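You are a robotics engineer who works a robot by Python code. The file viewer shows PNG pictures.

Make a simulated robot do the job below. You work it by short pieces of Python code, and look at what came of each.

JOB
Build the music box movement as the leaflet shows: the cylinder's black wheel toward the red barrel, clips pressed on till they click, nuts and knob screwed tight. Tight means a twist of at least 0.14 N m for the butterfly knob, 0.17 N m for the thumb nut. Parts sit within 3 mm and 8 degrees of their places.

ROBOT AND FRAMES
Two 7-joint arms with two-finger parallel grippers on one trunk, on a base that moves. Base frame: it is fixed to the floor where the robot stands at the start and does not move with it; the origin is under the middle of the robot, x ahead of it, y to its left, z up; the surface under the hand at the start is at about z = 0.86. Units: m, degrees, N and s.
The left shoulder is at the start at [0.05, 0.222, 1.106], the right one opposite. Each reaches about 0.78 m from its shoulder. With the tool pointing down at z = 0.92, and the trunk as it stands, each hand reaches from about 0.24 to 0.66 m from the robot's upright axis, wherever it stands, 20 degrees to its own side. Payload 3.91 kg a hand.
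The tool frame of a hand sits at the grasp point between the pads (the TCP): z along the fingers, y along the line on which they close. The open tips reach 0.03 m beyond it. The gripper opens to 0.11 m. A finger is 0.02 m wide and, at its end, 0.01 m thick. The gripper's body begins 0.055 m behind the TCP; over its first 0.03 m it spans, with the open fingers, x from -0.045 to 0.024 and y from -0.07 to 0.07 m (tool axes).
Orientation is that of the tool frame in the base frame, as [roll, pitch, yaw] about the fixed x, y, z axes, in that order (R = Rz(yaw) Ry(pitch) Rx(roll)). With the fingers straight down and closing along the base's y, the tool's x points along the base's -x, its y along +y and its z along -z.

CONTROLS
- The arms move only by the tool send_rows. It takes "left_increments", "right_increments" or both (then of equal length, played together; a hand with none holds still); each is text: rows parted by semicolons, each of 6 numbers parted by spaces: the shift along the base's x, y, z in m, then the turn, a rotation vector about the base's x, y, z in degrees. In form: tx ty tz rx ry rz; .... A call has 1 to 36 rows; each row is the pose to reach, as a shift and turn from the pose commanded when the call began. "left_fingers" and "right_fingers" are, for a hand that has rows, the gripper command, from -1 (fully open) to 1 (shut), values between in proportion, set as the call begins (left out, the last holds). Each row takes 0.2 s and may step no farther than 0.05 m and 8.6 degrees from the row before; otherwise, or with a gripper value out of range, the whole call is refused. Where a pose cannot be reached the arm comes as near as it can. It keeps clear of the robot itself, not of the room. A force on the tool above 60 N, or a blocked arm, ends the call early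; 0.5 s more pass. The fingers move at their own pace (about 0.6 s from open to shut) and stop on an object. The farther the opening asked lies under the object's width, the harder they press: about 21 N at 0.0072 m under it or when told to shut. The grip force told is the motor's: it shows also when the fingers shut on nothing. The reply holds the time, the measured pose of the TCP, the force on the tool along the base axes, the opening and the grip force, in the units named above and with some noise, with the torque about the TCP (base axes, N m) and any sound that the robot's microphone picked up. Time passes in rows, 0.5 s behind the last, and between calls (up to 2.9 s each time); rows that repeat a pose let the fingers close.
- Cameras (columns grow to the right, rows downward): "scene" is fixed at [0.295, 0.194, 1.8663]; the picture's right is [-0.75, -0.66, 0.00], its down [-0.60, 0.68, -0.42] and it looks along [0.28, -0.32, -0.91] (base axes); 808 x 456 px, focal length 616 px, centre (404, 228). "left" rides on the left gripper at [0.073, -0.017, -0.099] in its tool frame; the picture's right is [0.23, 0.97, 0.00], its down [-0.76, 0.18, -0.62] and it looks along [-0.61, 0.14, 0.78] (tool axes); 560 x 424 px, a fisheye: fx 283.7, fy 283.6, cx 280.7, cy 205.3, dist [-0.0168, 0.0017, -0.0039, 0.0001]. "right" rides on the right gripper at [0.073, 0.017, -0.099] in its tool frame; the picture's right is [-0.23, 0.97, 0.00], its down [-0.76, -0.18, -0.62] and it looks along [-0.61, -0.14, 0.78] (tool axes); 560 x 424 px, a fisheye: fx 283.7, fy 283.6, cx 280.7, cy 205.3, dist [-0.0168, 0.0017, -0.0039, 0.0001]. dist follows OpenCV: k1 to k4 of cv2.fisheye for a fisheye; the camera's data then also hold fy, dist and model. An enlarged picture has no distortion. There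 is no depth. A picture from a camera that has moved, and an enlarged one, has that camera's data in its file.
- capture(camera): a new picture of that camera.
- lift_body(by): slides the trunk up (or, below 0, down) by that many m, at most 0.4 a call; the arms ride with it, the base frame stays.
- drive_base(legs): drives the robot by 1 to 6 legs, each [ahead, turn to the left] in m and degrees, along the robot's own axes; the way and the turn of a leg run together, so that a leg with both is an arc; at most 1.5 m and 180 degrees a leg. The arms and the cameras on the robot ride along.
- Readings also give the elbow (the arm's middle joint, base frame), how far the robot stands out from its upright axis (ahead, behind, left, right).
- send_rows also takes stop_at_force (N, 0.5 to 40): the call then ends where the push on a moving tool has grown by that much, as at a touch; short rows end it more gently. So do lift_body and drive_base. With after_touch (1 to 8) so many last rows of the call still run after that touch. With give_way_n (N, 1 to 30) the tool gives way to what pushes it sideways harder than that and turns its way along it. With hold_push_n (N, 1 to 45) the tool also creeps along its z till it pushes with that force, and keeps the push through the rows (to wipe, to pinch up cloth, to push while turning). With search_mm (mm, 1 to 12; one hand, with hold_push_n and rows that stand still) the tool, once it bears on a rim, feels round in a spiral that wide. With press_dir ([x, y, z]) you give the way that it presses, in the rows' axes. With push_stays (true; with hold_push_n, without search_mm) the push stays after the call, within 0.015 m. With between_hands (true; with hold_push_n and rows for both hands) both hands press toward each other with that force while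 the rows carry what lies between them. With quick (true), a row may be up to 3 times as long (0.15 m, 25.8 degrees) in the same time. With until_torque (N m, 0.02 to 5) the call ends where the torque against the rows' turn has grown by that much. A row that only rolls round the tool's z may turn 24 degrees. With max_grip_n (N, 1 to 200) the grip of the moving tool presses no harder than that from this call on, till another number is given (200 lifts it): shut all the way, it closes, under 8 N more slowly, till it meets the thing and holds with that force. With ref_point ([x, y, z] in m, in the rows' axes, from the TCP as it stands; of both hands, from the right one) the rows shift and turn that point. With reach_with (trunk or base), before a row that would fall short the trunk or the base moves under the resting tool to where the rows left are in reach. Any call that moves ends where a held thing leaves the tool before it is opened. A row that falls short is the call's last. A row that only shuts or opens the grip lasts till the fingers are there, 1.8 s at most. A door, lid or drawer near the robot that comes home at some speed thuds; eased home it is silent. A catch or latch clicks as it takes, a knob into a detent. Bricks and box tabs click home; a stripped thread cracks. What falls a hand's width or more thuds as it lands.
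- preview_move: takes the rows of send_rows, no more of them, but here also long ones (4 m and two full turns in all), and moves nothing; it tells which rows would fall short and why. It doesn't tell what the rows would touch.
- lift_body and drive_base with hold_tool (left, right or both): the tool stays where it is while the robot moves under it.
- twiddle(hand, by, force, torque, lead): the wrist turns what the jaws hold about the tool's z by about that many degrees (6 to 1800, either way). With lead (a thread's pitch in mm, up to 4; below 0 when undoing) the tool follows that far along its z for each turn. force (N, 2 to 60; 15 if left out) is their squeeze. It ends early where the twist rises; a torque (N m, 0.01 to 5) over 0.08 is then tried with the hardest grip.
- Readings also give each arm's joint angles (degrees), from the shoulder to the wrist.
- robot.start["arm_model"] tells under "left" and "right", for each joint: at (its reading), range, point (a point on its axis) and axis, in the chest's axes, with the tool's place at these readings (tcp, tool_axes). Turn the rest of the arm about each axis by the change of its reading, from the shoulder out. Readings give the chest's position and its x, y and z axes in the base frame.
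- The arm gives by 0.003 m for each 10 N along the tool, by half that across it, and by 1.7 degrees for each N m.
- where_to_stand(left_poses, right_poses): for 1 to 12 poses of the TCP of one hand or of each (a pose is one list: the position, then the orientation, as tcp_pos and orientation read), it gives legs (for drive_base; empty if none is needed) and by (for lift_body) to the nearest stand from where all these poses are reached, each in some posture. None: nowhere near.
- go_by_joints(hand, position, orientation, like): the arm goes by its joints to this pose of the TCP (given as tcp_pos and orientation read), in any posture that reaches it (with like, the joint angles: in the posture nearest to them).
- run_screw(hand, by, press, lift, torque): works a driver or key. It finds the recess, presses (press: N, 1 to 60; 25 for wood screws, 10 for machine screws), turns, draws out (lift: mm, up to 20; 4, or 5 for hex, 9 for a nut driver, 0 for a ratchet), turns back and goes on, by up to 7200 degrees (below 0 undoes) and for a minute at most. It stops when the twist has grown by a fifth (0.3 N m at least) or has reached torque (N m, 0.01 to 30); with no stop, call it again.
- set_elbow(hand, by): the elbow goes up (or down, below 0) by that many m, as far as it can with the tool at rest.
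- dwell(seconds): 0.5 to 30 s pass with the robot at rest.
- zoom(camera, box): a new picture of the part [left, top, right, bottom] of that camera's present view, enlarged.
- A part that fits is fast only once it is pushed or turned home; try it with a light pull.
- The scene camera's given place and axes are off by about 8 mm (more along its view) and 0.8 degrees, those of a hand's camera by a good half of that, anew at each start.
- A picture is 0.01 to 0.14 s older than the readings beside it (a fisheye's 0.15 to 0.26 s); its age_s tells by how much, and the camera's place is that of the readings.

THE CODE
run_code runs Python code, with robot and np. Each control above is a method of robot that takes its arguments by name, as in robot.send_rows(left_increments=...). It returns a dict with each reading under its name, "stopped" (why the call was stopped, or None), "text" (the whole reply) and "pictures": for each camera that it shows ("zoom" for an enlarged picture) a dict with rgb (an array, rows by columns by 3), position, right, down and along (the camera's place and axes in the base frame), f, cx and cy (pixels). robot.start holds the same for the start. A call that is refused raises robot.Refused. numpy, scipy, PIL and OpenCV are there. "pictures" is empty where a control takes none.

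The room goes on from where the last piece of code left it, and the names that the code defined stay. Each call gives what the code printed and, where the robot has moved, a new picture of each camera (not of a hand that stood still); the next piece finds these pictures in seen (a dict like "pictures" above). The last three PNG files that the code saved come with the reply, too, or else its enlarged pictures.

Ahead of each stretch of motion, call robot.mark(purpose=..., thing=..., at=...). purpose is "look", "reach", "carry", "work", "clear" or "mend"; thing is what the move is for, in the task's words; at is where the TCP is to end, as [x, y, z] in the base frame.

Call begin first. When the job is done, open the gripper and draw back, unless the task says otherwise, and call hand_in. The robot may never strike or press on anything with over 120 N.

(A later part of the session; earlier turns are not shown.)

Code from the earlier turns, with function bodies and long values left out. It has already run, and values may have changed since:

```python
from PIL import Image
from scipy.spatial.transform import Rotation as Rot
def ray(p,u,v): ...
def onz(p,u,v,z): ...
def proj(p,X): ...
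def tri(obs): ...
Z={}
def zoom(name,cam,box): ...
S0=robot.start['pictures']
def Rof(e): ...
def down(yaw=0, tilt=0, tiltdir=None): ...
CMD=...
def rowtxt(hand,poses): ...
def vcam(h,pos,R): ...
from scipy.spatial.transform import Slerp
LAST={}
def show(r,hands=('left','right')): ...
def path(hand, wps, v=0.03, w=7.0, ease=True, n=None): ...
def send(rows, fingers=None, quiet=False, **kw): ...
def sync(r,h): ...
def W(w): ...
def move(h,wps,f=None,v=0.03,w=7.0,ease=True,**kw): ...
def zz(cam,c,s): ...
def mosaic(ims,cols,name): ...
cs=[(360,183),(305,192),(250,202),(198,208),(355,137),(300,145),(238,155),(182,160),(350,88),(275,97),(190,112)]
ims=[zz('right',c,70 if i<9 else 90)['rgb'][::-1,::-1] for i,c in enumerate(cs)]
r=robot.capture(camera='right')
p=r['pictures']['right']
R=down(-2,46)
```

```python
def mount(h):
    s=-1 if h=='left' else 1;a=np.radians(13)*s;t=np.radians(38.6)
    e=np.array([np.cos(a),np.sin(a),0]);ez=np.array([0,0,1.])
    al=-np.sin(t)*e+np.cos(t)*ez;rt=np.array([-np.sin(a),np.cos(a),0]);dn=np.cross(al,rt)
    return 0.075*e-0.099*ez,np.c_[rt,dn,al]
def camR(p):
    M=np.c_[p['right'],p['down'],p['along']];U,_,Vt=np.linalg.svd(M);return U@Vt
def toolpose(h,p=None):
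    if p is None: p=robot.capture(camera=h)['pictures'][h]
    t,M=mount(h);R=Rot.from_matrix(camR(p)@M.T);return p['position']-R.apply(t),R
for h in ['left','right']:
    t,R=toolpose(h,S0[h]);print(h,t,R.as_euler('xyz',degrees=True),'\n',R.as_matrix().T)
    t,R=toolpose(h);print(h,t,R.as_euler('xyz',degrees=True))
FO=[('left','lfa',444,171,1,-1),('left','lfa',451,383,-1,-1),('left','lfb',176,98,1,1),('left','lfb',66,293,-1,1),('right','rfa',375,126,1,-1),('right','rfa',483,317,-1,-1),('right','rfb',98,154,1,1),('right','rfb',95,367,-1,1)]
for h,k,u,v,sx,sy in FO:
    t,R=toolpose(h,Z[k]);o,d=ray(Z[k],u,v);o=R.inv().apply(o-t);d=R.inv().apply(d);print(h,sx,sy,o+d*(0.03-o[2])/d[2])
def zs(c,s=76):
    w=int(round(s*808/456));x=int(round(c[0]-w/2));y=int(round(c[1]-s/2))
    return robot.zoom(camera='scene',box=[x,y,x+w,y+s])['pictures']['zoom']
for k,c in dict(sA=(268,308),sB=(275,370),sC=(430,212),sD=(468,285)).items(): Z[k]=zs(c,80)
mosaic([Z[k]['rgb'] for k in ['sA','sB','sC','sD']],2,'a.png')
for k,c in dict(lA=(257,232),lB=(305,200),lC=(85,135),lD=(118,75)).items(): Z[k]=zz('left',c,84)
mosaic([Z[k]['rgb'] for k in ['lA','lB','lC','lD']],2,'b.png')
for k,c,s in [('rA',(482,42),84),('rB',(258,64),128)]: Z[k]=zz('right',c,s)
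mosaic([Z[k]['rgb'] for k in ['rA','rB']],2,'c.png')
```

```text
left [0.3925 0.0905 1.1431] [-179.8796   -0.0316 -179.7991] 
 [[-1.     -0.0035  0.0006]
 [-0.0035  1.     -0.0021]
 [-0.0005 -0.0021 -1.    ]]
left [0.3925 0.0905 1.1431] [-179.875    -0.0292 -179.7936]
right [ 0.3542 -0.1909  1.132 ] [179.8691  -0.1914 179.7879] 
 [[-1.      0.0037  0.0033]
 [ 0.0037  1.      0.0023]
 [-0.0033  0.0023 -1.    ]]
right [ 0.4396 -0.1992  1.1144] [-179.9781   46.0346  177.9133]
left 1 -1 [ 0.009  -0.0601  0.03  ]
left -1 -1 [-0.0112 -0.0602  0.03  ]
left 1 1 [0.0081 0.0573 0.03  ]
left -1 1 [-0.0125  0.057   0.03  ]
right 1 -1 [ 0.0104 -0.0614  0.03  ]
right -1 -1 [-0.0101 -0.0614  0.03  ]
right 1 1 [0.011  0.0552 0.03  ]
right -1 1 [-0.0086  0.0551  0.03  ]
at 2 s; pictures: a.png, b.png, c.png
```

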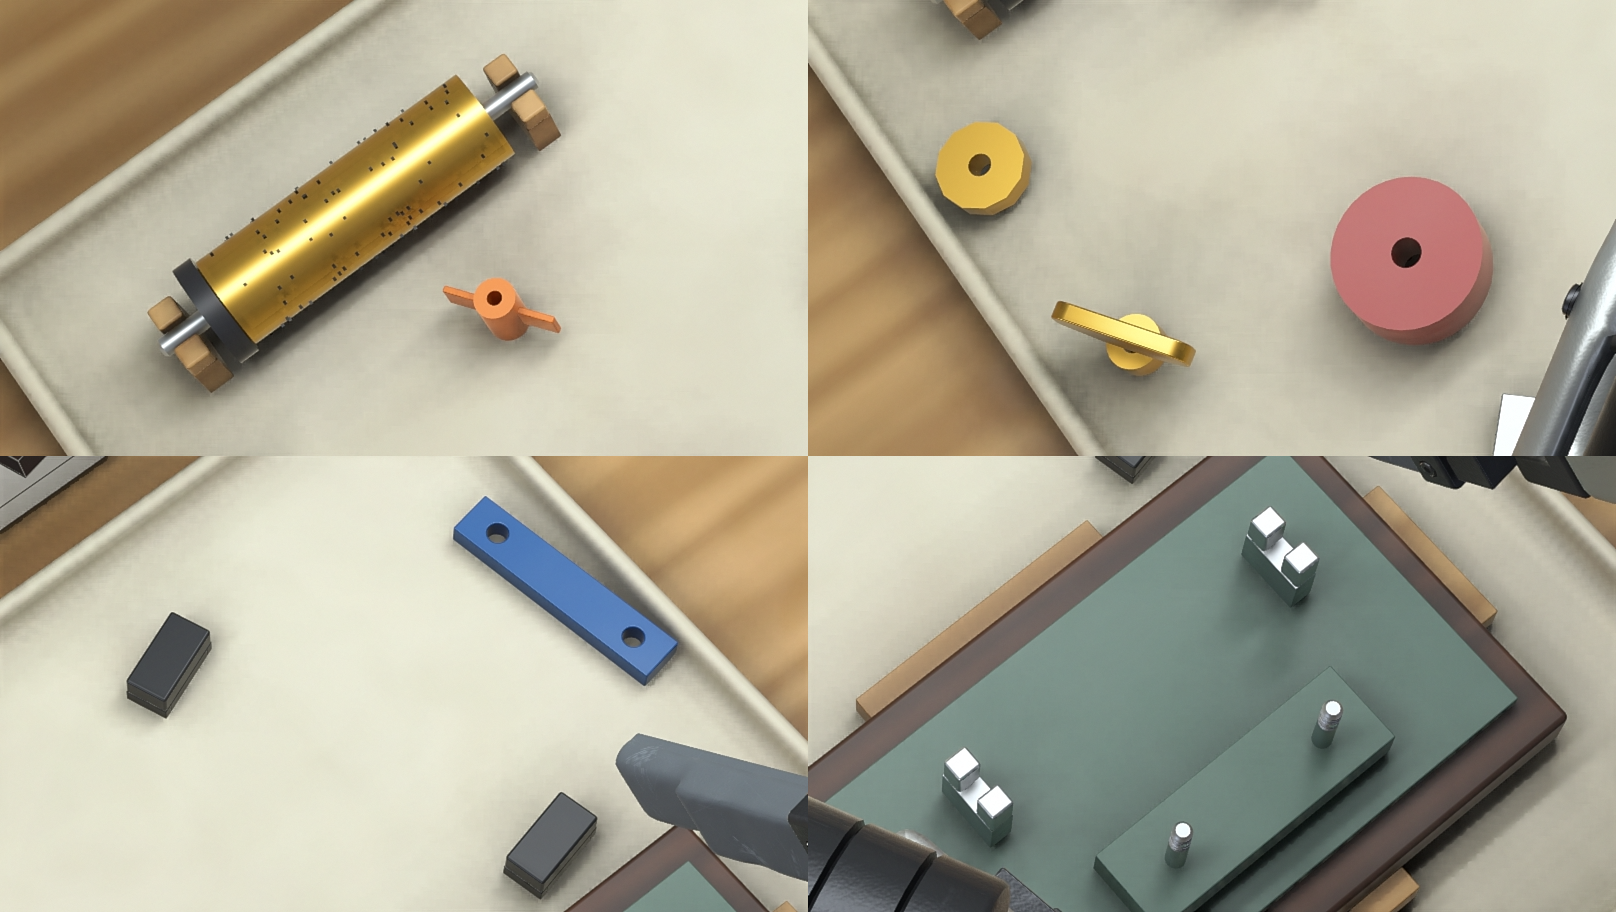

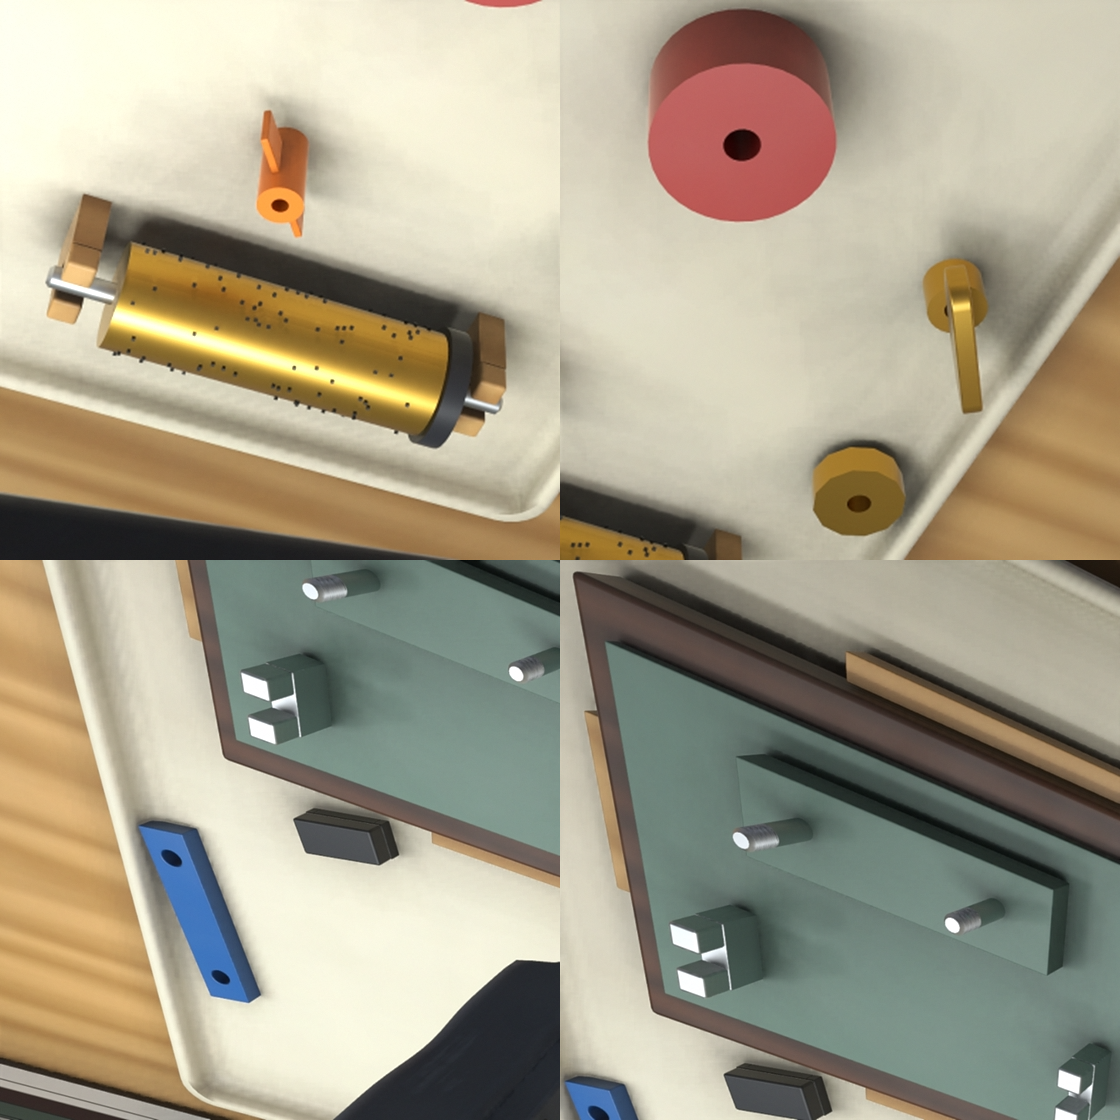

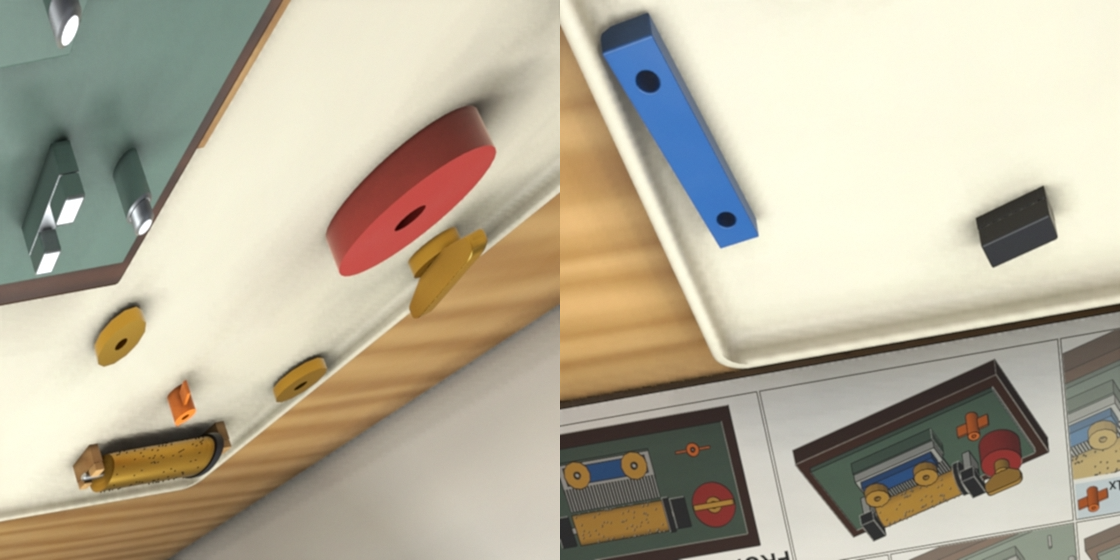

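```python
from scipy.optimize import least_squares
def camof(k): return {'s':'scene','l':'left','r':'right'}[k[0]]
OBS=[]
def ob(k,**pts):
    for n,(u,v) in pts.items(): OBS.append((k,n,u,v))
ob('sA',fan=(494,298));ob('sB',nut2=(979.5-808,164.5),barrel=(1406-808,252))
ob('sC',barF=(497,533.5-456),barN=(633,637-456))
ob('sD',studR=(1333-808,708.5-456),studL=(1183-808,830-456),fRn=(1300.5-808,556.5-456),fRf=(1267.5-808,522.5-456),fLn=(995-808,801-456),fLf=(961.5-808,763.5-456),gNR=(1517-808,698.5-456))
ob('s1',nut1=(598.5,151.5))
ob('lA',fan=(280,205));ob('lB',barrel=(741.5-560,144.5),nut2=(858.5-560,503.5))
ob('lC',barN=(171.5,858-560),barF=(220,976.5-560),fRn=(255.5,684.5-560),fRf=(262,731.5-560),studR=(309.5,591.5-560),studL=(516,673.5-560))
ob('lD',gNR=(605-560,641.5-560))
ob('lfa',fLn=(273,51),fLf=(267,122),arbor=(439,156.5))
ob('l2',nut1=(50.5,160));ob('l1',pin=(448,339.5),gNL=(515,322))
ob('r1',studR=(186,297),studL=(305,288),fRn=(125.5,369),fRf=(126,392),gNR=(63.5,226),pin=(416,252.5),gNL=(479,196))
ob('r2',barN=(78.5,250.5),barF=(125.5,383.5))
ob('rA',studL=(69.5,29),fLn=(70,210),fLf=(47,262),arbor=(145,226.5),nut1=(121,344),barrel=(410.5,217.5),fan=(185,416.5),nut2=(301,385))
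ob('rB',barN=(648-560,81),barF=(725.5-560,219))
CAL={c:np.zeros(6) for c in ['scene','left','right']};PT={};FG=np.array([0.01,0.0575,0.03])
def fix(p,cam,x=None):
    x=CAL[cam] if x is None else x
    M=camR(p);q=dict(p);q['position']=p['position']+M@x[:3];M2=M@Rot.from_rotvec(x[3:]).as_matrix()
    q['right'],q['down'],q['along']=M2.T;return q
def F(k): return fix(Z[k],camof(k))
SAMEZ=[['studR','studL'],['fRn','fRf','fLn','fLf'],['barN','barF'],['nut1','nut2'],['gNR','gNL']]
EXTRA=[]
def ba(verbose=True):
    global FG
    names=sorted(set(o[1] for o in OBS));cams=['scene','left','right']
    for n in names:
        if n not in PT: PT[n]=tri([(F(k),u,v) for k,m,u,v in OBS if m==n])[0]
    x0=np.r_[np.concatenate([CAL[c] for c in cams]),FG,np.concatenate([PT[n] for n in names])]
    keys=set(o[0] for o in OBS)|set(f[1] for f in FO);TP={f[1]:toolpose(f[0],Z[f[1]]) for f in FO}
    def res(x):
        C={c:x[6*i:6*i+6] for i,c in enumerate(cams)};fg=x[18:21];P={n:x[21+3*i:24+3*i] for i,n in enumerate(names)}
        Q={k:fix(Z[k],camof(k),C[camof(k)]) for k in keys};r=[]
        for k,n,u,v in OBS:
            o,d=ray(Q[k],u,v);e=P[n]-o;dist=e@d;s=np.hypot(0.00015,dist*0.7/Q[k]['f']);r+=list((e-d*dist)/s)
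        for h,k,u,v,sx,sy in FO:
            t,R=TP[k];X=t+R.apply(fg*[sx,sy,1]);o,d=ray(Q[k],u,v);e=X-o;r+=list((e-d*(e@d))/0.0003)
        for c in cams:
            r+=list(C[c][:3]/(0.008 if c=='scene' else 0.003))+list(C[c][3:]/np.radians(0.7 if c=='scene' else 0.4))
        r+=list((fg-[0.01,0.057,0.03])/[0.001,0.002,0.001])
        for g in SAMEZ:
            g=[n for n in g if n in P];zz_=np.array([P[n][2] for n in g]);r+=list((zz_-zz_.mean())/0.0001)
        for f in EXTRA: r+=list(np.atleast_1d(f(P)))
        return np.array(r)
    s=least_squares(res,x0,x_scale=0.001);x=s.x;sd=np.sqrt(np.diag(np.linalg.inv(s.jac.T@s.jac)))
    for i,c in enumerate(cams):
        CAL[c]=x[6*i:6*i+6]
        if verbose: print(c,(CAL[c][:3]*1000).round(2),np.degrees(CAL[c][3:]).round(2),'sd',(sd[6*i:6*i+3]*1000).round(2))
    FG=x[18:21]
    for i,n in enumerate(names):
        PT[n]=x[21+3*i:24+3*i]
        if verbose: print(n,PT[n],(sd[21+3*i:24+3*i]*1000).round(1))
    rr=np.linalg.norm(s.fun[:3*len(OBS)].reshape(-1,3),axis=1)
    print('FG',FG,'rms',np.sqrt((rr**2).mean()).round(2),'worst',[(OBS[i][:2],rr[i].round(1)) for i in np.argsort(-rr)[:5]])
ba()
print(np.linalg.norm(PT['studR']-PT['studL']),np.linalg.norm(PT['barN']-PT['barF']),np.linalg.norm(PT['fRn']-PT['fLn']),np.linalg.norm(PT['fRn']-PT['fRf']))
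```

```text
scene [10.71 -9.25 -1.35] [-0.62 -0.53 -0.01] sd [4.08 3.15 2.43]
left [ 0.07 -0.68  3.32] [ 0.07  0.66 -0.14] sd [0.42 0.7  0.65]
right [2.5  1.2  2.56] [0.29 0.14 0.14] sd [0.39 0.67 0.47]
arbor [ 0.4739 -0.0284  0.9252] [1.2 0.4 0.9]
barF [ 0.5971 -0.2649  0.8761] [1.7 0.8 1.4]
barN [ 0.5408 -0.2648  0.8761] [1.4 0.8 1.4]
barrel [0.5368 0.1436 0.8932] [1.5 0.7 1.3]
fLf [ 0.4775 -0.0634  0.9192] [1.2 0.4 0.8]
fLn [ 0.4629 -0.0612  0.9191] [1.1 0.4 0.8]
fRf [ 0.4589 -0.1779  0.9192] [1.1 0.5 0.8]
fRn [ 0.4447 -0.1758  0.9192] [1.1 0.5 0.8]
fan [0.63   0.1097 0.8933] [1.7 0.7 1.4]
gNL [0.4064 0.0093 0.8929] [1.2 0.6 1.2]
gNR [ 0.3738 -0.1928  0.8929] [1.1 0.6 1.2]
nut1 [0.5625 0.0257 0.8824] [1.5 0.5 1.3]
nut2 [0.6474 0.2063 0.8824] [1.9 1.  1.3]
pin [ 0.4206 -0.0264  0.9112] [1.2 0.5 1.3]
studL [ 0.4163 -0.0859  0.9328] [1.1 0.4 0.8]
studR [ 0.4075 -0.1411  0.9328] [1.  0.4 0.8]
FG [0.0098 0.0567 0.0285] rms 0.69 worst [(('lC', 'fRn'), np.float64(1.6)), (('rA', 'studL'), np.float64(1.5)), (('rB', 'barN'), np.float64(1.5)), (('lC', 'fRf'), np.float64(1.4)), (('lfa', 'fLn'), np.float64(1.2))]
0.05587414267040419 0.05621428001923768 0.11607107735163126 0.014303762093400113
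at 2 s; pictures: none, as the robot has not moved
```

```python
def T(*obs): return tri([(F(k),u,v) for k,u,v in obs])
def OZ(k,u,v,z): return onz(F(k),u,v,z)
def zof(k,u,v,xy):
    o,d=ray(F(k),u,v);t=((np.array(xy[:2])-o[:2])@d[:2])/(d[:2]@d[:2]);X=o+t*d;return round(X[2],4),round(np.linalg.norm(X[:2]-xy[:2])*1000,1)
eR=T(('sA',535,78),('lA',48,277));eL=T(('sA',163,349),('lA',502,408));print(eR,eL)
d=eL[0]-eR[0];print(np.linalg.norm(d),np.degrees(np.arctan2(-d[0],d[1])),(eL[0]+eR[0])/2)
zc=(eL[0][2]+eR[0][2])/2
for uv in [(457,75),(514,153),(197,264),(254,343),(173,271),(189,258),(241,362),(258,351)]:
    X=OZ('sA',*uv,zc);e=X-(eL[0]+eR[0])/2;a=d/np.linalg.norm(d);print(uv,round(e@a*1000,1),round(np.cross(e,a)[2]*1000,1))
print('rest tops',T(('sA',530,106),('lA',78,272)),T(('sA',501,70),('lA',61,312)),T(('sA',192,352),('lA',487,388)),T(('sA',164,313),('lA',468,427)))
print('rest foot',T(('sA',542,151),('lA',112,204)),T(('sA',561,136),('lA',85,195)))
print('bar corner',T(('sC',644,678-456),('lC',181,836-560)),T(('sC',645,686-456),('lC',197,828-560)))
for k,uvs in dict(clip1=[(172,612),(210,631),(165,701),(127,680)],clip2=[(561,792),(597,817),(540,883),(505,858)]).items(): print(k,uvs)
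print('clip2',T(('sC',561,792-456),('r2',256,175)),T(('sC',597,817-456),('r2',244,136)),T(('sC',540,883-456),('r2',342,113)),T(('sC',505,858-456),('r2',352,152)))
print('clip1',T(('sC',172,612-456),('rB',993-560,267)),T(('sC',210,631-456),('rB',982-560,247)),T(('sC',165,701-456),('rB',1049-560,216)),T(('sC',127,680-456),('rB',1058-560,237)))
```

```text
(array([0.6696, 0.0552, 0.8928]), [0.02, 0.02]) (array([0.6891, 0.1833, 0.8949]), [0.47, 0.47])
0.12954262535547523 -8.68173390073096 [0.6793 0.1193 0.8938]
(457, 75) -47.5 15.1
(514, 153) -46.5 -15.4
(197, 264) 43.2 15.6
(254, 343) 43.4 -14.5
(173, 271) 49.7 18.3
(189, 258) 44.0 18.6
(241, 362) 49.4 -16.7
(258, 351) 43.9 -17.2
rest tops (array([0.6634, 0.0627, 0.8954]), [0.07, 0.07]) (array([0.6773, 0.0604, 0.897 ]), [0.28, 0.28]) (array([0.6829, 0.1779, 0.8939]), [0.06, 0.06]) (array([0.6961, 0.1757, 0.8972]), [0.02, 0.02])
rest foot (array([0.6592, 0.0676, 0.8721]), [0.33, 0.33]) (array([0.6589, 0.0602, 0.8707]), [0.19, 0.19])
bar corner (array([ 0.5283, -0.2549,  0.8788]), [0.15, 0.15]) (array([ 0.5293, -0.2576,  0.8676]), [0.18, 0.18])
clip1 [(172, 612), (210, 631), (165, 701), (127, 680)]
clip2 [(561, 792), (597, 817), (540, 883), (505, 858)]
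clip2 (array([ 0.5223, -0.2063,  0.8814]), [0.01, 0.01]) (array([ 0.5085, -0.207 ,  0.8814]), [0.12, 0.12]) (array([ 0.5077, -0.1787,  0.8809]), [0.06, 0.06]) (array([ 0.5211, -0.178 ,  0.881 ]), [0.05, 0.05])
clip1 (array([ 0.6542, -0.1725,  0.8818]), [0.18, 0.18]) (array([ 0.6405, -0.1753,  0.8824]), [0.08, 0.08]) (array([ 0.6347, -0.148 ,  0.8824]), [0.09, 0.09]) (array([ 0.6486, -0.1453,  0.8816]), [0.38, 0.38])
at 2 s; pictures: none, as the robot has not moved
```

```python
def pose(p,R): return [float(x) for x in list(p)+list(R.as_euler('xyz',degrees=True))]
r=robot.where_to_stand(left_poses=[pose([0.682,0.13,0.915],down(81)),pose([0.682,0.13,0.98],down(81)),pose([0.647,0.206,0.9],down(81)),pose([0.461,-0.11,0.94],down(81)),pose([0.412,-0.113,0.94],down(-9)),pose([0.4075,-0.141,0.95],down(81))],right_poses=[pose([0.644,-0.16,0.9],down(-168)),pose([0.47,-0.062,0.945],down(-99))])
print(r['text'])
zoom('a','scene',[480,280,808,456]);zoom('b','left',[200,0,440,120])
for uv in [(400,455),(600,290),(720,185)]: print(onz(fix(S0['scene'],'scene'),*uv,0.86))
print(onz(fix(S0['scene'],'scene'),525,440,0.1),onz(fix(S0['scene'],'scene'),600,300,0.0),onz(fix(S0['scene'],'scene'),590,370,1.15))
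```

```text
legs: [[0.0, -26.6], [0.1677, 0.0], [0.0, 26.6]]
by: 0.0
[0.3519 0.1361 0.86  ]
[ 0.2732 -0.2912  0.86  ]
[ 0.2233 -0.6082  0.86  ]
[ 0.1679 -0.153   0.1   ] [ 0.2383 -0.665   0.    ] [ 0.232  -0.0668  1.15  ]
at 2 s; pictures: scene, a.png, b.png
```

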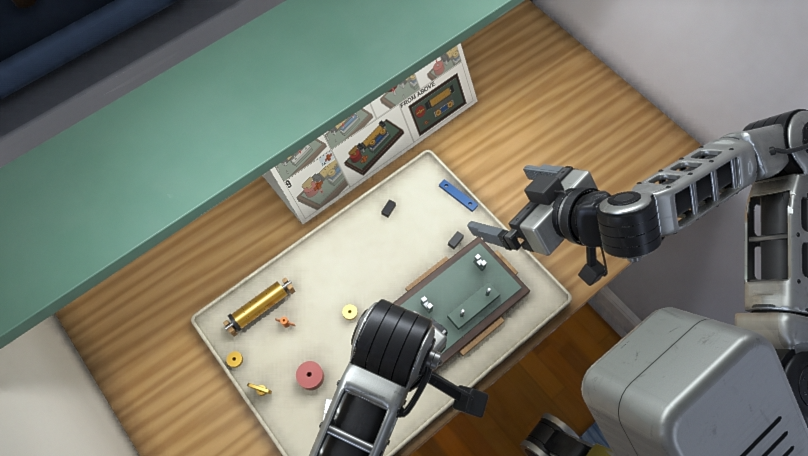

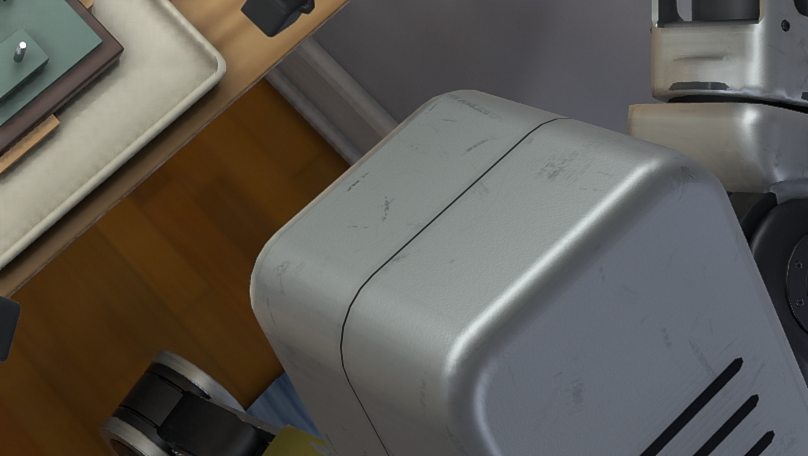

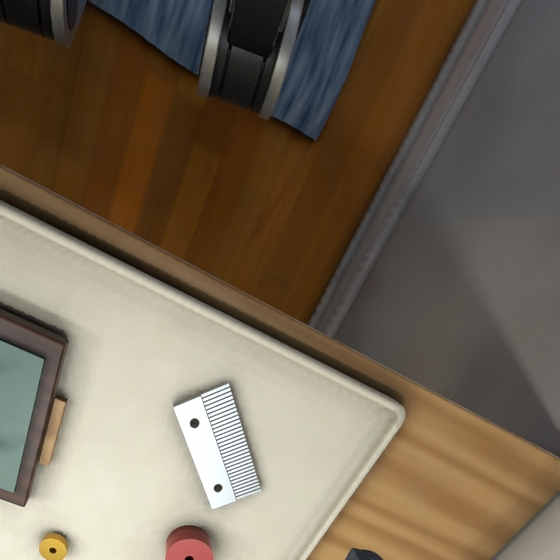

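```python
robot.mark(purpose='reach',thing='cylinder',at=[0.682,0.13,0.915])
r=robot.drive_base(legs=[[0.075,-5]]);print(r['text'])
def sync(r,h):
    t,R=toolpose(h);CMD[h]=[t,R]
for h in ['left','right']:
    sync(r,h);print(h,CMD[h][0],CMD[h][1].as_euler('xyz',degrees=True))
```

```text
time_s: 3.6
left_tcp_pos: [0.4753, 0.0527, 1.1438]
left_orientation: [-180.0, 0.0, 175.1]
left_contact_force: [-0.4, -0.1, 0.2]
left_torque: [-0.01, 0.0, -0.01]
left_width: 0.11
left_grasp_force: 0.0
left_joint angles: [115.7, 27.1, -79.7, 92.9, -64.7, 109.6, -107.5]
left_elbow: [0.3995, 0.3096, 1.2298]
right_tcp_pos: [0.4958, -0.2389, 1.1144]
right_orientation: [-179.9, 46.0, 173.3]
right_contact_force: [-1.2, 0.6, -0.7]
right_torque: [0.02, -0.01, -0.02]
right_width: 0.11
right_grasp_force: 0.1
right_joint angles: [112.9, 56.8, -83.0, 128.5, -108.0, 89.5, -107.5]
right_elbow: [0.2509, -0.48, 1.1773]
trunk travel left (down, up): [-0.349, 0.134]
robot x, y, heading: [0.0768, -0.002, -4.9]
stands out: [0.47, 0.293, 0.404, 0.521]
chest position: [0.0746, -0.0027, 1.1069]
chest axes: [[0.9963, -0.086, -0.0005], [0.086, 0.9963, 0.0001], [0.0005, -0.0001, 1.0]]
left [0.4751 0.0523 1.1436] [-179.9326   -0.0305  175.3037]
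right [ 0.495  -0.2398  1.113 ] [179.9026  45.8797 173.0218]
at 4 s; pictures: scene, right, left
```

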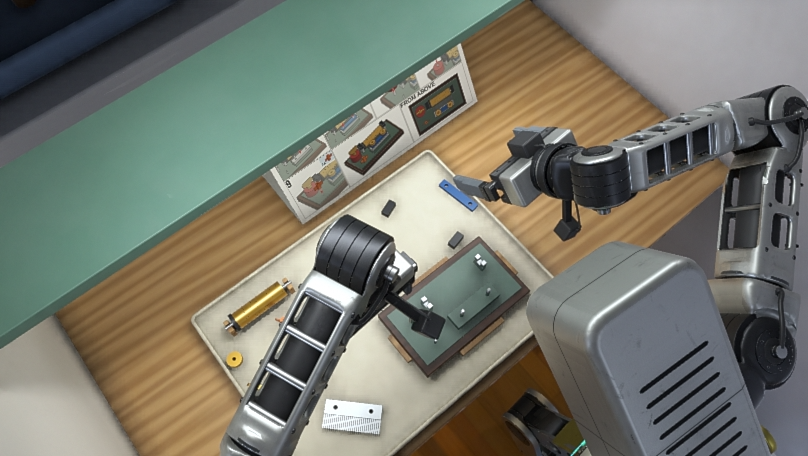

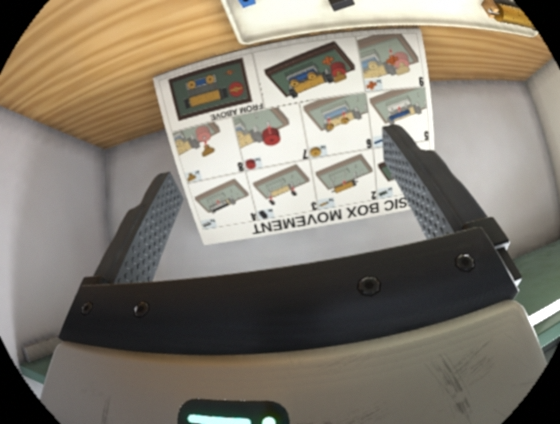

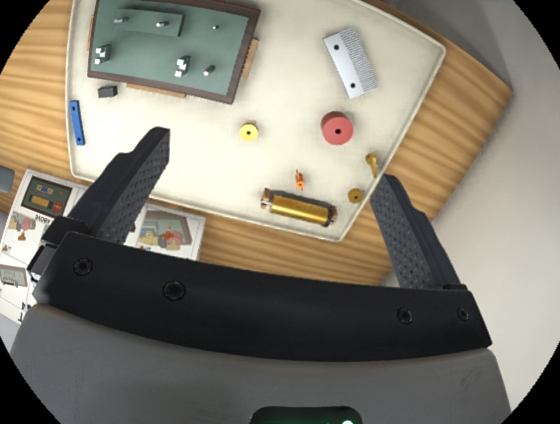

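```python
def look(k,X,s=72):
    cam=camof(k);p=fix(robot.capture(camera=cam)['pictures'][cam],cam);c=proj(p,X)
    if cam=='scene':
        s=max(s,76);w=s*808/456;c=[np.clip(c[0],w/2+1,807-w/2),np.clip(c[1],s/2+1,455-s/2)];Z[k]=zs(c,s)
    else:
        c=[np.clip(c[0],s/2+1,559-s/2),np.clip(c[1],s/2+1,423-s/2)];Z[k]=zz(cam,c,s)
    q=F(k);H,Wd=Z[k]['rgb'].shape[:2];out={}
    for n,P in PT.items():
        if (P-q['position'])@q['along']>0:
            u=proj(q,P)
            if 0<u[0]<Wd and 0<u[1]<H: out[n]=tuple(float(x) for x in u.round(1))
    print(k,'f',q['f'],out);return Z[k]['rgb']
mosaic([look('lE',(PT['fRf']+PT['studR'])/2,70),look('lF',(PT['fLf']+PT['pin']+PT['studL'])/3,80),look('lG',(PT['fan']+PT['nut1'])/2+[0.03,0,0],115),look('lH',(PT['barrel']+PT['nut2'])/2,100)],2,'a.png')
mosaic([look('sE',(PT['arbor']+PT['pin'])/2,80),look('sF',[0.46,0.15,0.876],80)],1,'b.png')
mosaic([look('lI',[0.46,0.15,0.876],84),look('rC',[0.62,-0.22,0.876],110)],2,'c.png')
```

```text
lE f 855.0 {'fRf': (324.5, 435.2), 'fRn': (314.1, 379.7), 'gNR': (211.0, 38.6), 'studR': (366.1, 231.5)}
lF f 1066.8 {'arbor': (443.1, 509.5), 'fLf': (315.9, 497.5), 'fLn': (319.0, 437.0), 'pin': (458.3, 260.7), 'studL': (164.0, 187.7)}
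lG f 1314.2 {'fan': (409.9, 323.4), 'nut1': (166.3, 72.3)}
lH f 1411.5 {'barrel': (209.7, 105.4), 'fan': (9.2, 386.0), 'nut2': (295.7, 449.4)}
sE f 3506.6 {'arbor': (332.0, 154.0), 'fLf': (404.1, 62.3), 'fLn': (438.2, 100.9), 'gNL': (423.8, 441.1), 'pin': (471.0, 296.7), 'studL': (625.5, 129.1), 'studR': (774.9, 7.3)}
sF f 3506.6 {'barrel': (216.8, 13.0)}
lI f 1294.4 {}
rC f 990.3 {'barF': (87.9, 22.6)}
at 4 s; pictures: a.png, b.png, c.png
```

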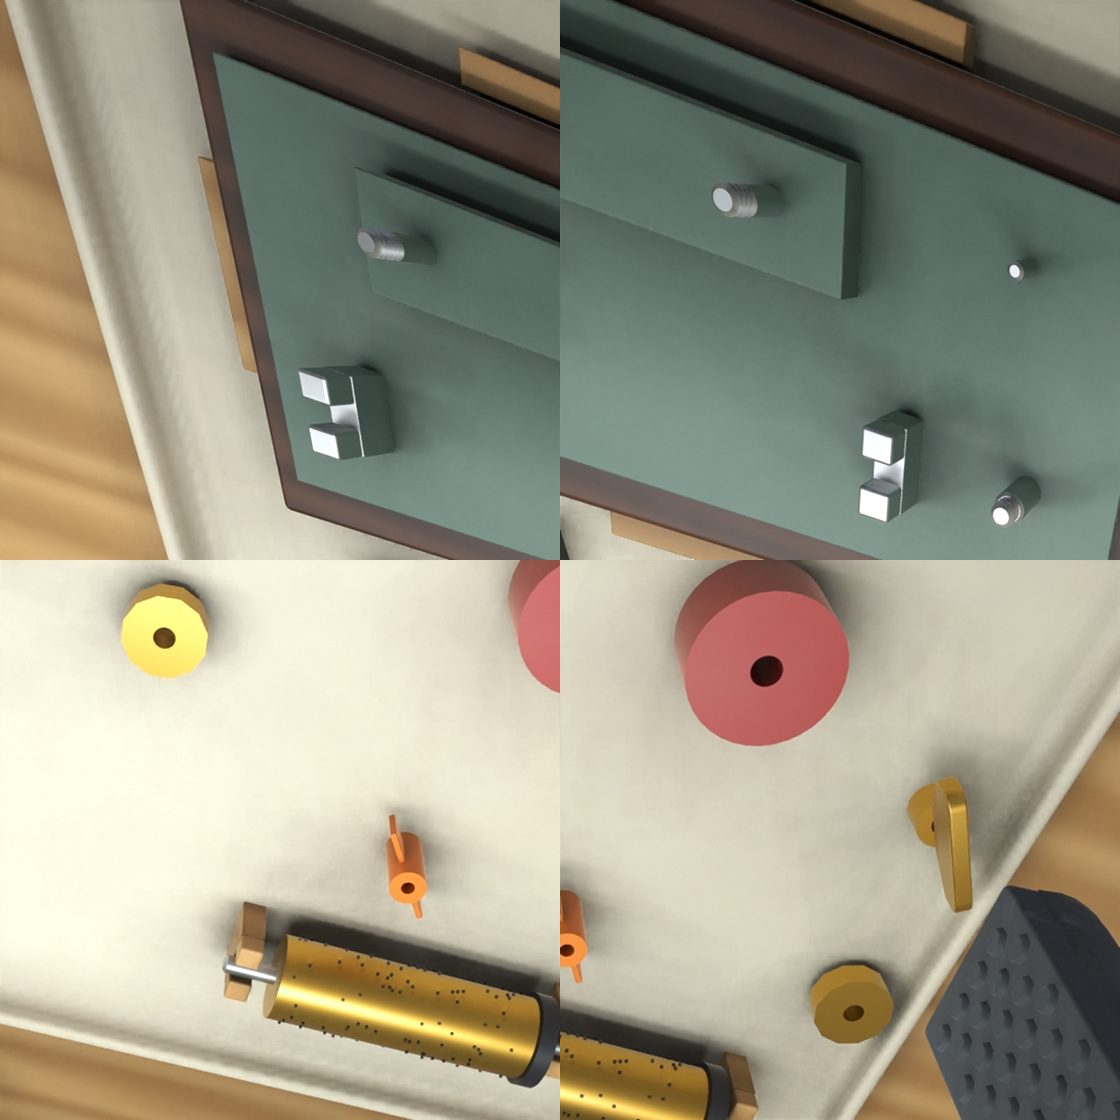

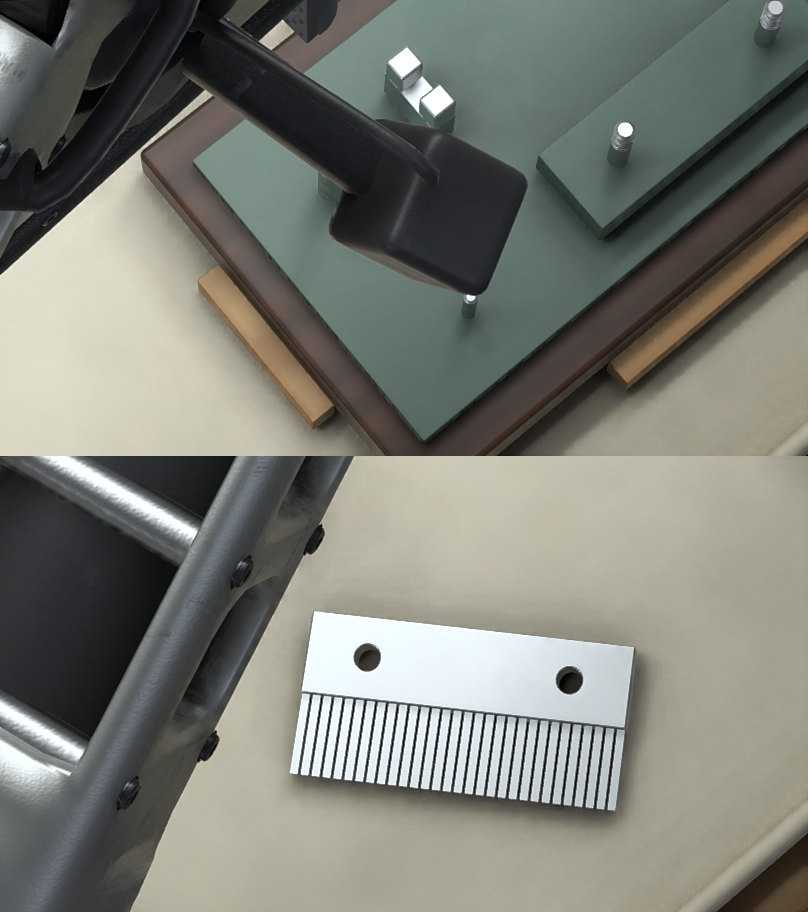

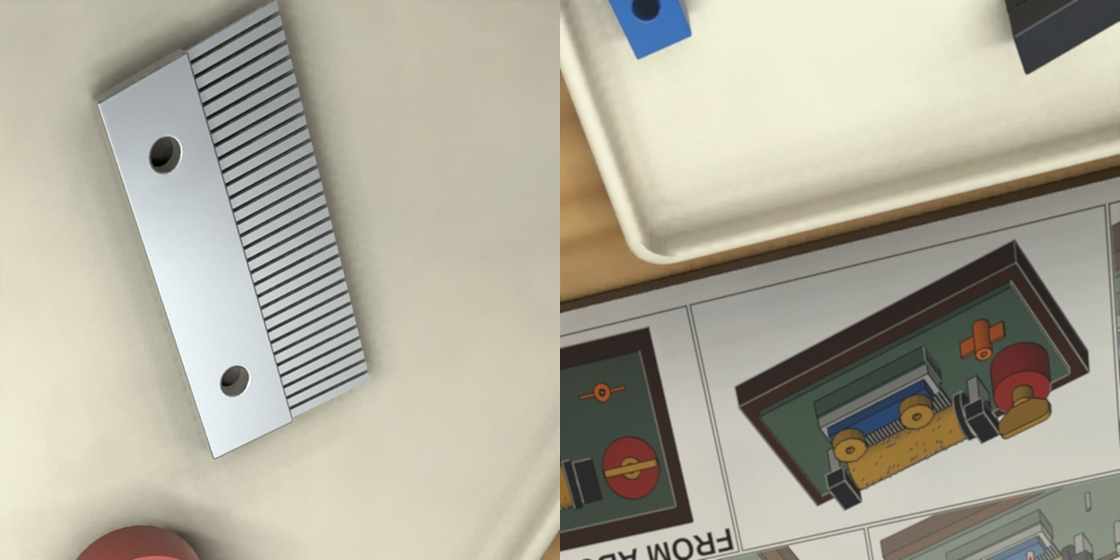

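```python
ob('lE',fRf=(324,442),fRn=(314.5,387),gNR=(213.5,53),studR=(365.5,241.5))
ob('lF',arbor=(441.5,516.5),fLf=(314,505),fLn=(317,445),pin=(455.5,271),studL=(162,199.5))
ob('lG',nut1=(164,77.5),fan=(407.5,327.5));ob('lH',barrel=(206.5,111),nut2=(293,453))
ob('sE',gNL=(424,441),pin=(471,296.5));ob('sF',combF=(367,657-456),combN=(569,679.5-456))
ob('lI',combN=(165,154.5),combF=(234.5,381));ob('l3',combN=(192.5,225),combF=(268.5,433));ob('rC',barF=(86,7))
SAMEZ.append(['combN','combF'])
ba()
print(np.linalg.norm(PT['studR']-PT['studL']),np.linalg.norm(PT['barN']-PT['barF']),np.linalg.norm(PT['combN']-PT['combF']),np.linalg.norm(PT['fRn']-PT['fLn']),np.linalg.norm(PT['fRn']-PT['fRf']))
```

```text
scene [ 10.6  -17.96  -9.46] [-0.92 -0.64  0.22] sd [3.3  2.73 1.16]
left [ 0.41 -1.01  3.1 ] [-0.33  0.61 -0.05] sd [0.32 0.55 0.52]
right [2.96 0.87 4.28] [ 0.02 -0.11 -0.07] sd [0.3  0.53 0.36]
arbor [ 0.4776 -0.0291  0.9221] [0.7 0.4 0.8]
barF [ 0.6006 -0.2674  0.8738] [0.9 0.5 1.1]
barN [ 0.5445 -0.2674  0.8738] [0.8 0.5 1.1]
barrel [0.5426 0.1453 0.8889] [0.8 0.5 0.9]
combF [0.4783 0.1538 0.8719] [0.9 0.5 0.9]
combN [0.4316 0.1206 0.8719] [0.8 0.4 0.9]
fLf [ 0.4813 -0.0645  0.916 ] [0.7 0.3 0.6]
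fLn [ 0.4665 -0.0622  0.916 ] [0.7 0.3 0.6]
fRf [ 0.4622 -0.1801  0.9161] [0.7 0.4 0.6]
fRn [ 0.4479 -0.1779  0.916 ] [0.6 0.4 0.6]
fan [0.6368 0.1105 0.8901] [0.9 0.5 1. ]
gNL [0.4097 0.0091 0.8877] [0.8 0.4 0.9]
gNR [ 0.3765 -0.1955  0.8877] [0.7 0.5 0.9]
nut1 [0.568  0.0255 0.879 ] [0.7 0.4 0.9]
nut2 [0.6548 0.2086 0.8791] [0.9 0.7 0.9]
pin [ 0.4244 -0.0273  0.9062] [0.7 0.3 0.9]
studL [ 0.4195 -0.0872  0.9297] [0.6 0.3 0.6]
studR [ 0.4103 -0.1429  0.9297] [0.6 0.3 0.6]
FG [0.0097 0.056  0.0273] rms 1.71 worst [(('rC', 'barF'), np.float64(7.7)), (('rB', 'barF'), np.float64(4.0)), (('lfa', 'fLn'), np.float64(3.4)), (('lE', 'gNR'), np.float64(3.2)), (('lC', 'fRn'), np.float64(2.9))]
0.05648534096674139 0.05602525315732447 0.05727708686254895 0.11718201873496806 0.014484190632895423
at 4 s; pictures: none, as the robot has not moved
```

```python
OLD=set(k for k in Z if camof(k[0] if k[0] in 'slr' else 's')!='scene')-{'lE','lF','lG','lH','lI','rC'}
print(OLD)
OFF=np.zeros(3)
def shift(q,off):
    R=Rot.from_euler('z',off[2]);q=dict(q);q['position']=R.apply(q['position'])+[off[0],off[1],0]
    for a in ['right','down','along']: q[a]=R.apply(q[a])
    return q
def F(k,C=None,off=None):
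    q=fix(Z[k],camof(k),None if C is None else C[camof(k)])
    return shift(q,OFF if off is None else off) if k in OLD else q
def ba(verbose=True):
    global FG,OFF
    names=sorted(set(o[1] for o in OBS));cams=['scene','left','right']
    for n in names:
        if n not in PT: PT[n]=tri([(F(k),u,v) for k,m,u,v in OBS if m==n])[0]
    x0=np.r_[np.concatenate([CAL[c] for c in cams]),FG,np.concatenate([PT[n] for n in names]),OFF]
    keys=set(o[0] for o in OBS);TP={f[1]:toolpose(f[0],Z[f[1]]) for f in FO}
    def res(x):
        C={c:x[6*i:6*i+6] for i,c in enumerate(cams)};fg=x[18:21];P={n:x[21+3*i:24+3*i] for i,n in enumerate(names)}
        Q={k:F(k,C,x[-3:]) for k in keys};r=[]
        for k,n,u,v in OBS:
            o,d=ray(Q[k],u,v);e=P[n]-o;dist=e@d;s=np.hypot(0.00015,dist*0.7/Q[k]['f']);r+=list((e-d*dist)/s)
        for h,k,u,v,sx,sy in FO:
            t,R=TP[k];X=t+R.apply(fg*[sx,sy,1]);o,d=ray(fix(Z[k],h,C[h]),u,v);e=X-o;r+=list((e-d*(e@d))/0.0003)
        for c in cams:
            r+=list(C[c][:3]/(0.008 if c=='scene' else 0.003))+list(C[c][3:]/np.radians(0.7 if c=='scene' else 0.4))
        r+=list((fg-[0.01,0.057,0.03])/[0.001,0.002,0.001])+list(x[-3:]/[0.005,0.005,0.01])
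        for g in SAMEZ:
            g=[n for n in g if n in P];zz_=np.array([P[n][2] for n in g]);r+=list((zz_-zz_.mean())/0.0001)
        for f in EXTRA: r+=list(np.atleast_1d(f(P)))
        return np.array(r)
    s=least_squares(res,x0,x_scale=0.001);x=s.x;sd=np.sqrt(np.diag(np.linalg.inv(s.jac.T@s.jac)))
    for i,c in enumerate(cams):
        CAL[c]=x[6*i:6*i+6]
        if verbose: print(c,(CAL[c][:3]*1000).round(2),np.degrees(CAL[c][3:]).round(2),'sd',(sd[6*i:6*i+3]*1000).round(2))
    FG=x[18:21];OFF=x[-3:]
    for i,n in enumerate(names):
        PT[n]=x[21+3*i:24+3*i]
        if verbose: print(n,PT[n],(sd[21+3*i:24+3*i]*1000).round(1))
    rr=np.linalg.norm(s.fun[:3*len(OBS)].reshape(-1,3),axis=1)
    print('OFF',OFF,'FG',FG,'rms',np.sqrt((rr**2).mean()).round(2),'worst',[(OBS[i][:2],float(rr[i].round(1))) for i in np.argsort(-rr)[:5]])
    print('dists',[round(np.linalg.norm(PT[a]-PT[b])*1000,2) for a,b in [('studR','studL'),('barN','barF'),('combN','combF'),('fRn','fLn'),('fRn','fRf')]])
ba()
```

```text
{'l1', 'rfa', 'r2', 'lfa', 'r1', 'lA', 'l4', 'lfb', 'rfb', 'lD', 'rB', 'rA', 'l3', 'lC', 'l2', 'lf', 'lB'}
scene [ -1.58 -18.49   5.83] [-1.13  0.16  0.06] sd [3.67 2.78 1.99]
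left [ 0.67 -0.32  4.52] [0.21 0.43 0.01] sd [0.34 0.56 0.55]
right [1.99 1.8  4.07] [0.55 0.28 0.22] sd [0.35 0.54 0.36]
arbor [ 0.4753 -0.0288  0.9255] [0.8 0.4 0.9]
barF [ 0.5942 -0.2634  0.8783] [1.2 0.6 1.2]
barN [ 0.5395 -0.2635  0.8783] [1.  0.6 1.2]
barrel [0.5379 0.1418 0.895 ] [0.9 0.6 1.1]
combF [0.4748 0.1501 0.8798] [0.9 0.6 1.3]
combN [0.4293 0.118  0.8798] [0.9 0.5 1.3]
fLf [ 0.4787 -0.0638  0.9196] [0.8 0.3 0.7]
fLn [ 0.4642 -0.0615  0.9196] [0.7 0.3 0.7]
fRf [ 0.4596 -0.1778  0.9196] [0.8 0.4 0.7]
fRn [ 0.4455 -0.1756  0.9196] [0.8 0.4 0.7]
fan [0.6299 0.1076 0.8952] [1.1 0.6 1.1]
gNL [0.4081 0.0088 0.8935] [0.8 0.4 1.1]
gNR [ 0.3748 -0.1924  0.8935] [0.8 0.6 1.1]
nut1 [0.5628 0.0246 0.8843] [0.9 0.4 1.1]
nut2 [0.6474 0.2032 0.8843] [1.2 0.9 1.1]
pin [ 0.4224 -0.0268  0.9116] [0.8 0.3 1.1]
studL [ 0.418  -0.0862  0.933 ] [0.7 0.3 0.7]
studR [ 0.4088 -0.1411  0.933 ] [0.7 0.4 0.7]
OFF [ 0.0022  0.0008 -0.0024] FG [0.0097 0.0561 0.0282] rms 1.4 worst [(('rC', 'barF'), 7.3), (('rB', 'barF'), 3.6), (('rB', 'barN'), 3.2), (('lE', 'gNR'), 2.4), (('sC', 'barF'), 2.2)]
dists [np.float64(55.72), np.float64(54.73), np.float64(55.69), np.float64(115.63), np.float64(14.22)]
at 4 s; pictures: none, as the robot has not moved
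```

```python
a=look('rD',[0.62,-0.22,0.876],110);b=look('lJ',(PT['fRf']+PT['studR'])/2,70)
for k in ['rC','rD','rB','lE','lJ']: print(k,{a:b for a,b in Z[k].items() if a!='rgb'})
Z['rE']=zz('right',(250,36),70);Z['rF']=zz('right',(345,36),70)
mosaic([a,b,Z['rE']['rgb'],Z['rF']['rgb']],2,'a.png')
for k in ['rE','rF']: print(k,Z[k]['f'],Z[k]['cx'],Z[k]['cy'])
p=robot.capture(camera='right')['pictures']['right']
o,d=ray(Z['rC'],42,392);print(proj(p,o+d))
Image.fromarray(p['rgb'][:140,180:320]).resize((840,840),Image.BICUBIC).save('b.png')
```

```text
rD f 990.3 {'barF': (88.0, 17.8)}
lJ f 859.8 {'fRf': (323.0, 435.8), 'fRn': (312.7, 380.5), 'gNR': (209.8, 40.7), 'studR': (364.7, 234.3)}
rC {'position': array([ 0.376 , -0.2084,  1.1295]), 'right': array([0.2726, 0.9482, 0.1626]), 'down': array([ 0.0604, -0.1856,  0.9807]), 'along': array([ 0.9602, -0.2576, -0.1078]), 'f': 990.3, 'cx': 237.6, 'cy': 902.8, 'age_s': 0.242}
rD {'position': array([ 0.376 , -0.2084,  1.1295]), 'right': array([0.2726, 0.9482, 0.1626]), 'down': array([ 0.0604, -0.1856,  0.9807]), 'along': array([ 0.9602, -0.2576, -0.1078]), 'f': 990.3, 'cx': 237.6, 'cy': 902.8, 'age_s': 0.242}
rB {'position': array([ 0.3183, -0.1779,  1.1305]), 'right': array([0.1918, 0.968 , 0.1617]), 'down': array([ 0.0731, -0.1783,  0.9813]), 'along': array([ 0.9787, -0.1764, -0.105 ]), 'f': 851.9, 'cx': 370.9, 'cy': 798.9, 'age_s': 0.223}
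lE {'position': array([0.4009, 0.0416, 1.2427]), 'right': array([-0.1444,  0.9895, -0.001 ]), 'down': array([0.7737, 0.1136, 0.6233]), 'along': array([ 0.6168,  0.0892, -0.782 ]), 'f': 855.0, 'cx': 1064.0, 'cy': 1023.3, 'age_s': 0.202}
lJ {'position': array([0.4009, 0.0416, 1.2427]), 'right': array([-0.1444,  0.9895, -0.001 ]), 'down': array([0.7737, 0.1136, 0.6233]), 'along': array([ 0.6168,  0.0892, -0.782 ]), 'f': 859.8, 'cx': 1066.1, 'cy': 1021.2, 'age_s': 0.202}
rE 1406.6 472.9 1283.7
rF 1308.5 -94.4 1236.3
[229.7224  72.2446]
at 4 s; pictures: a.png, b.png
```

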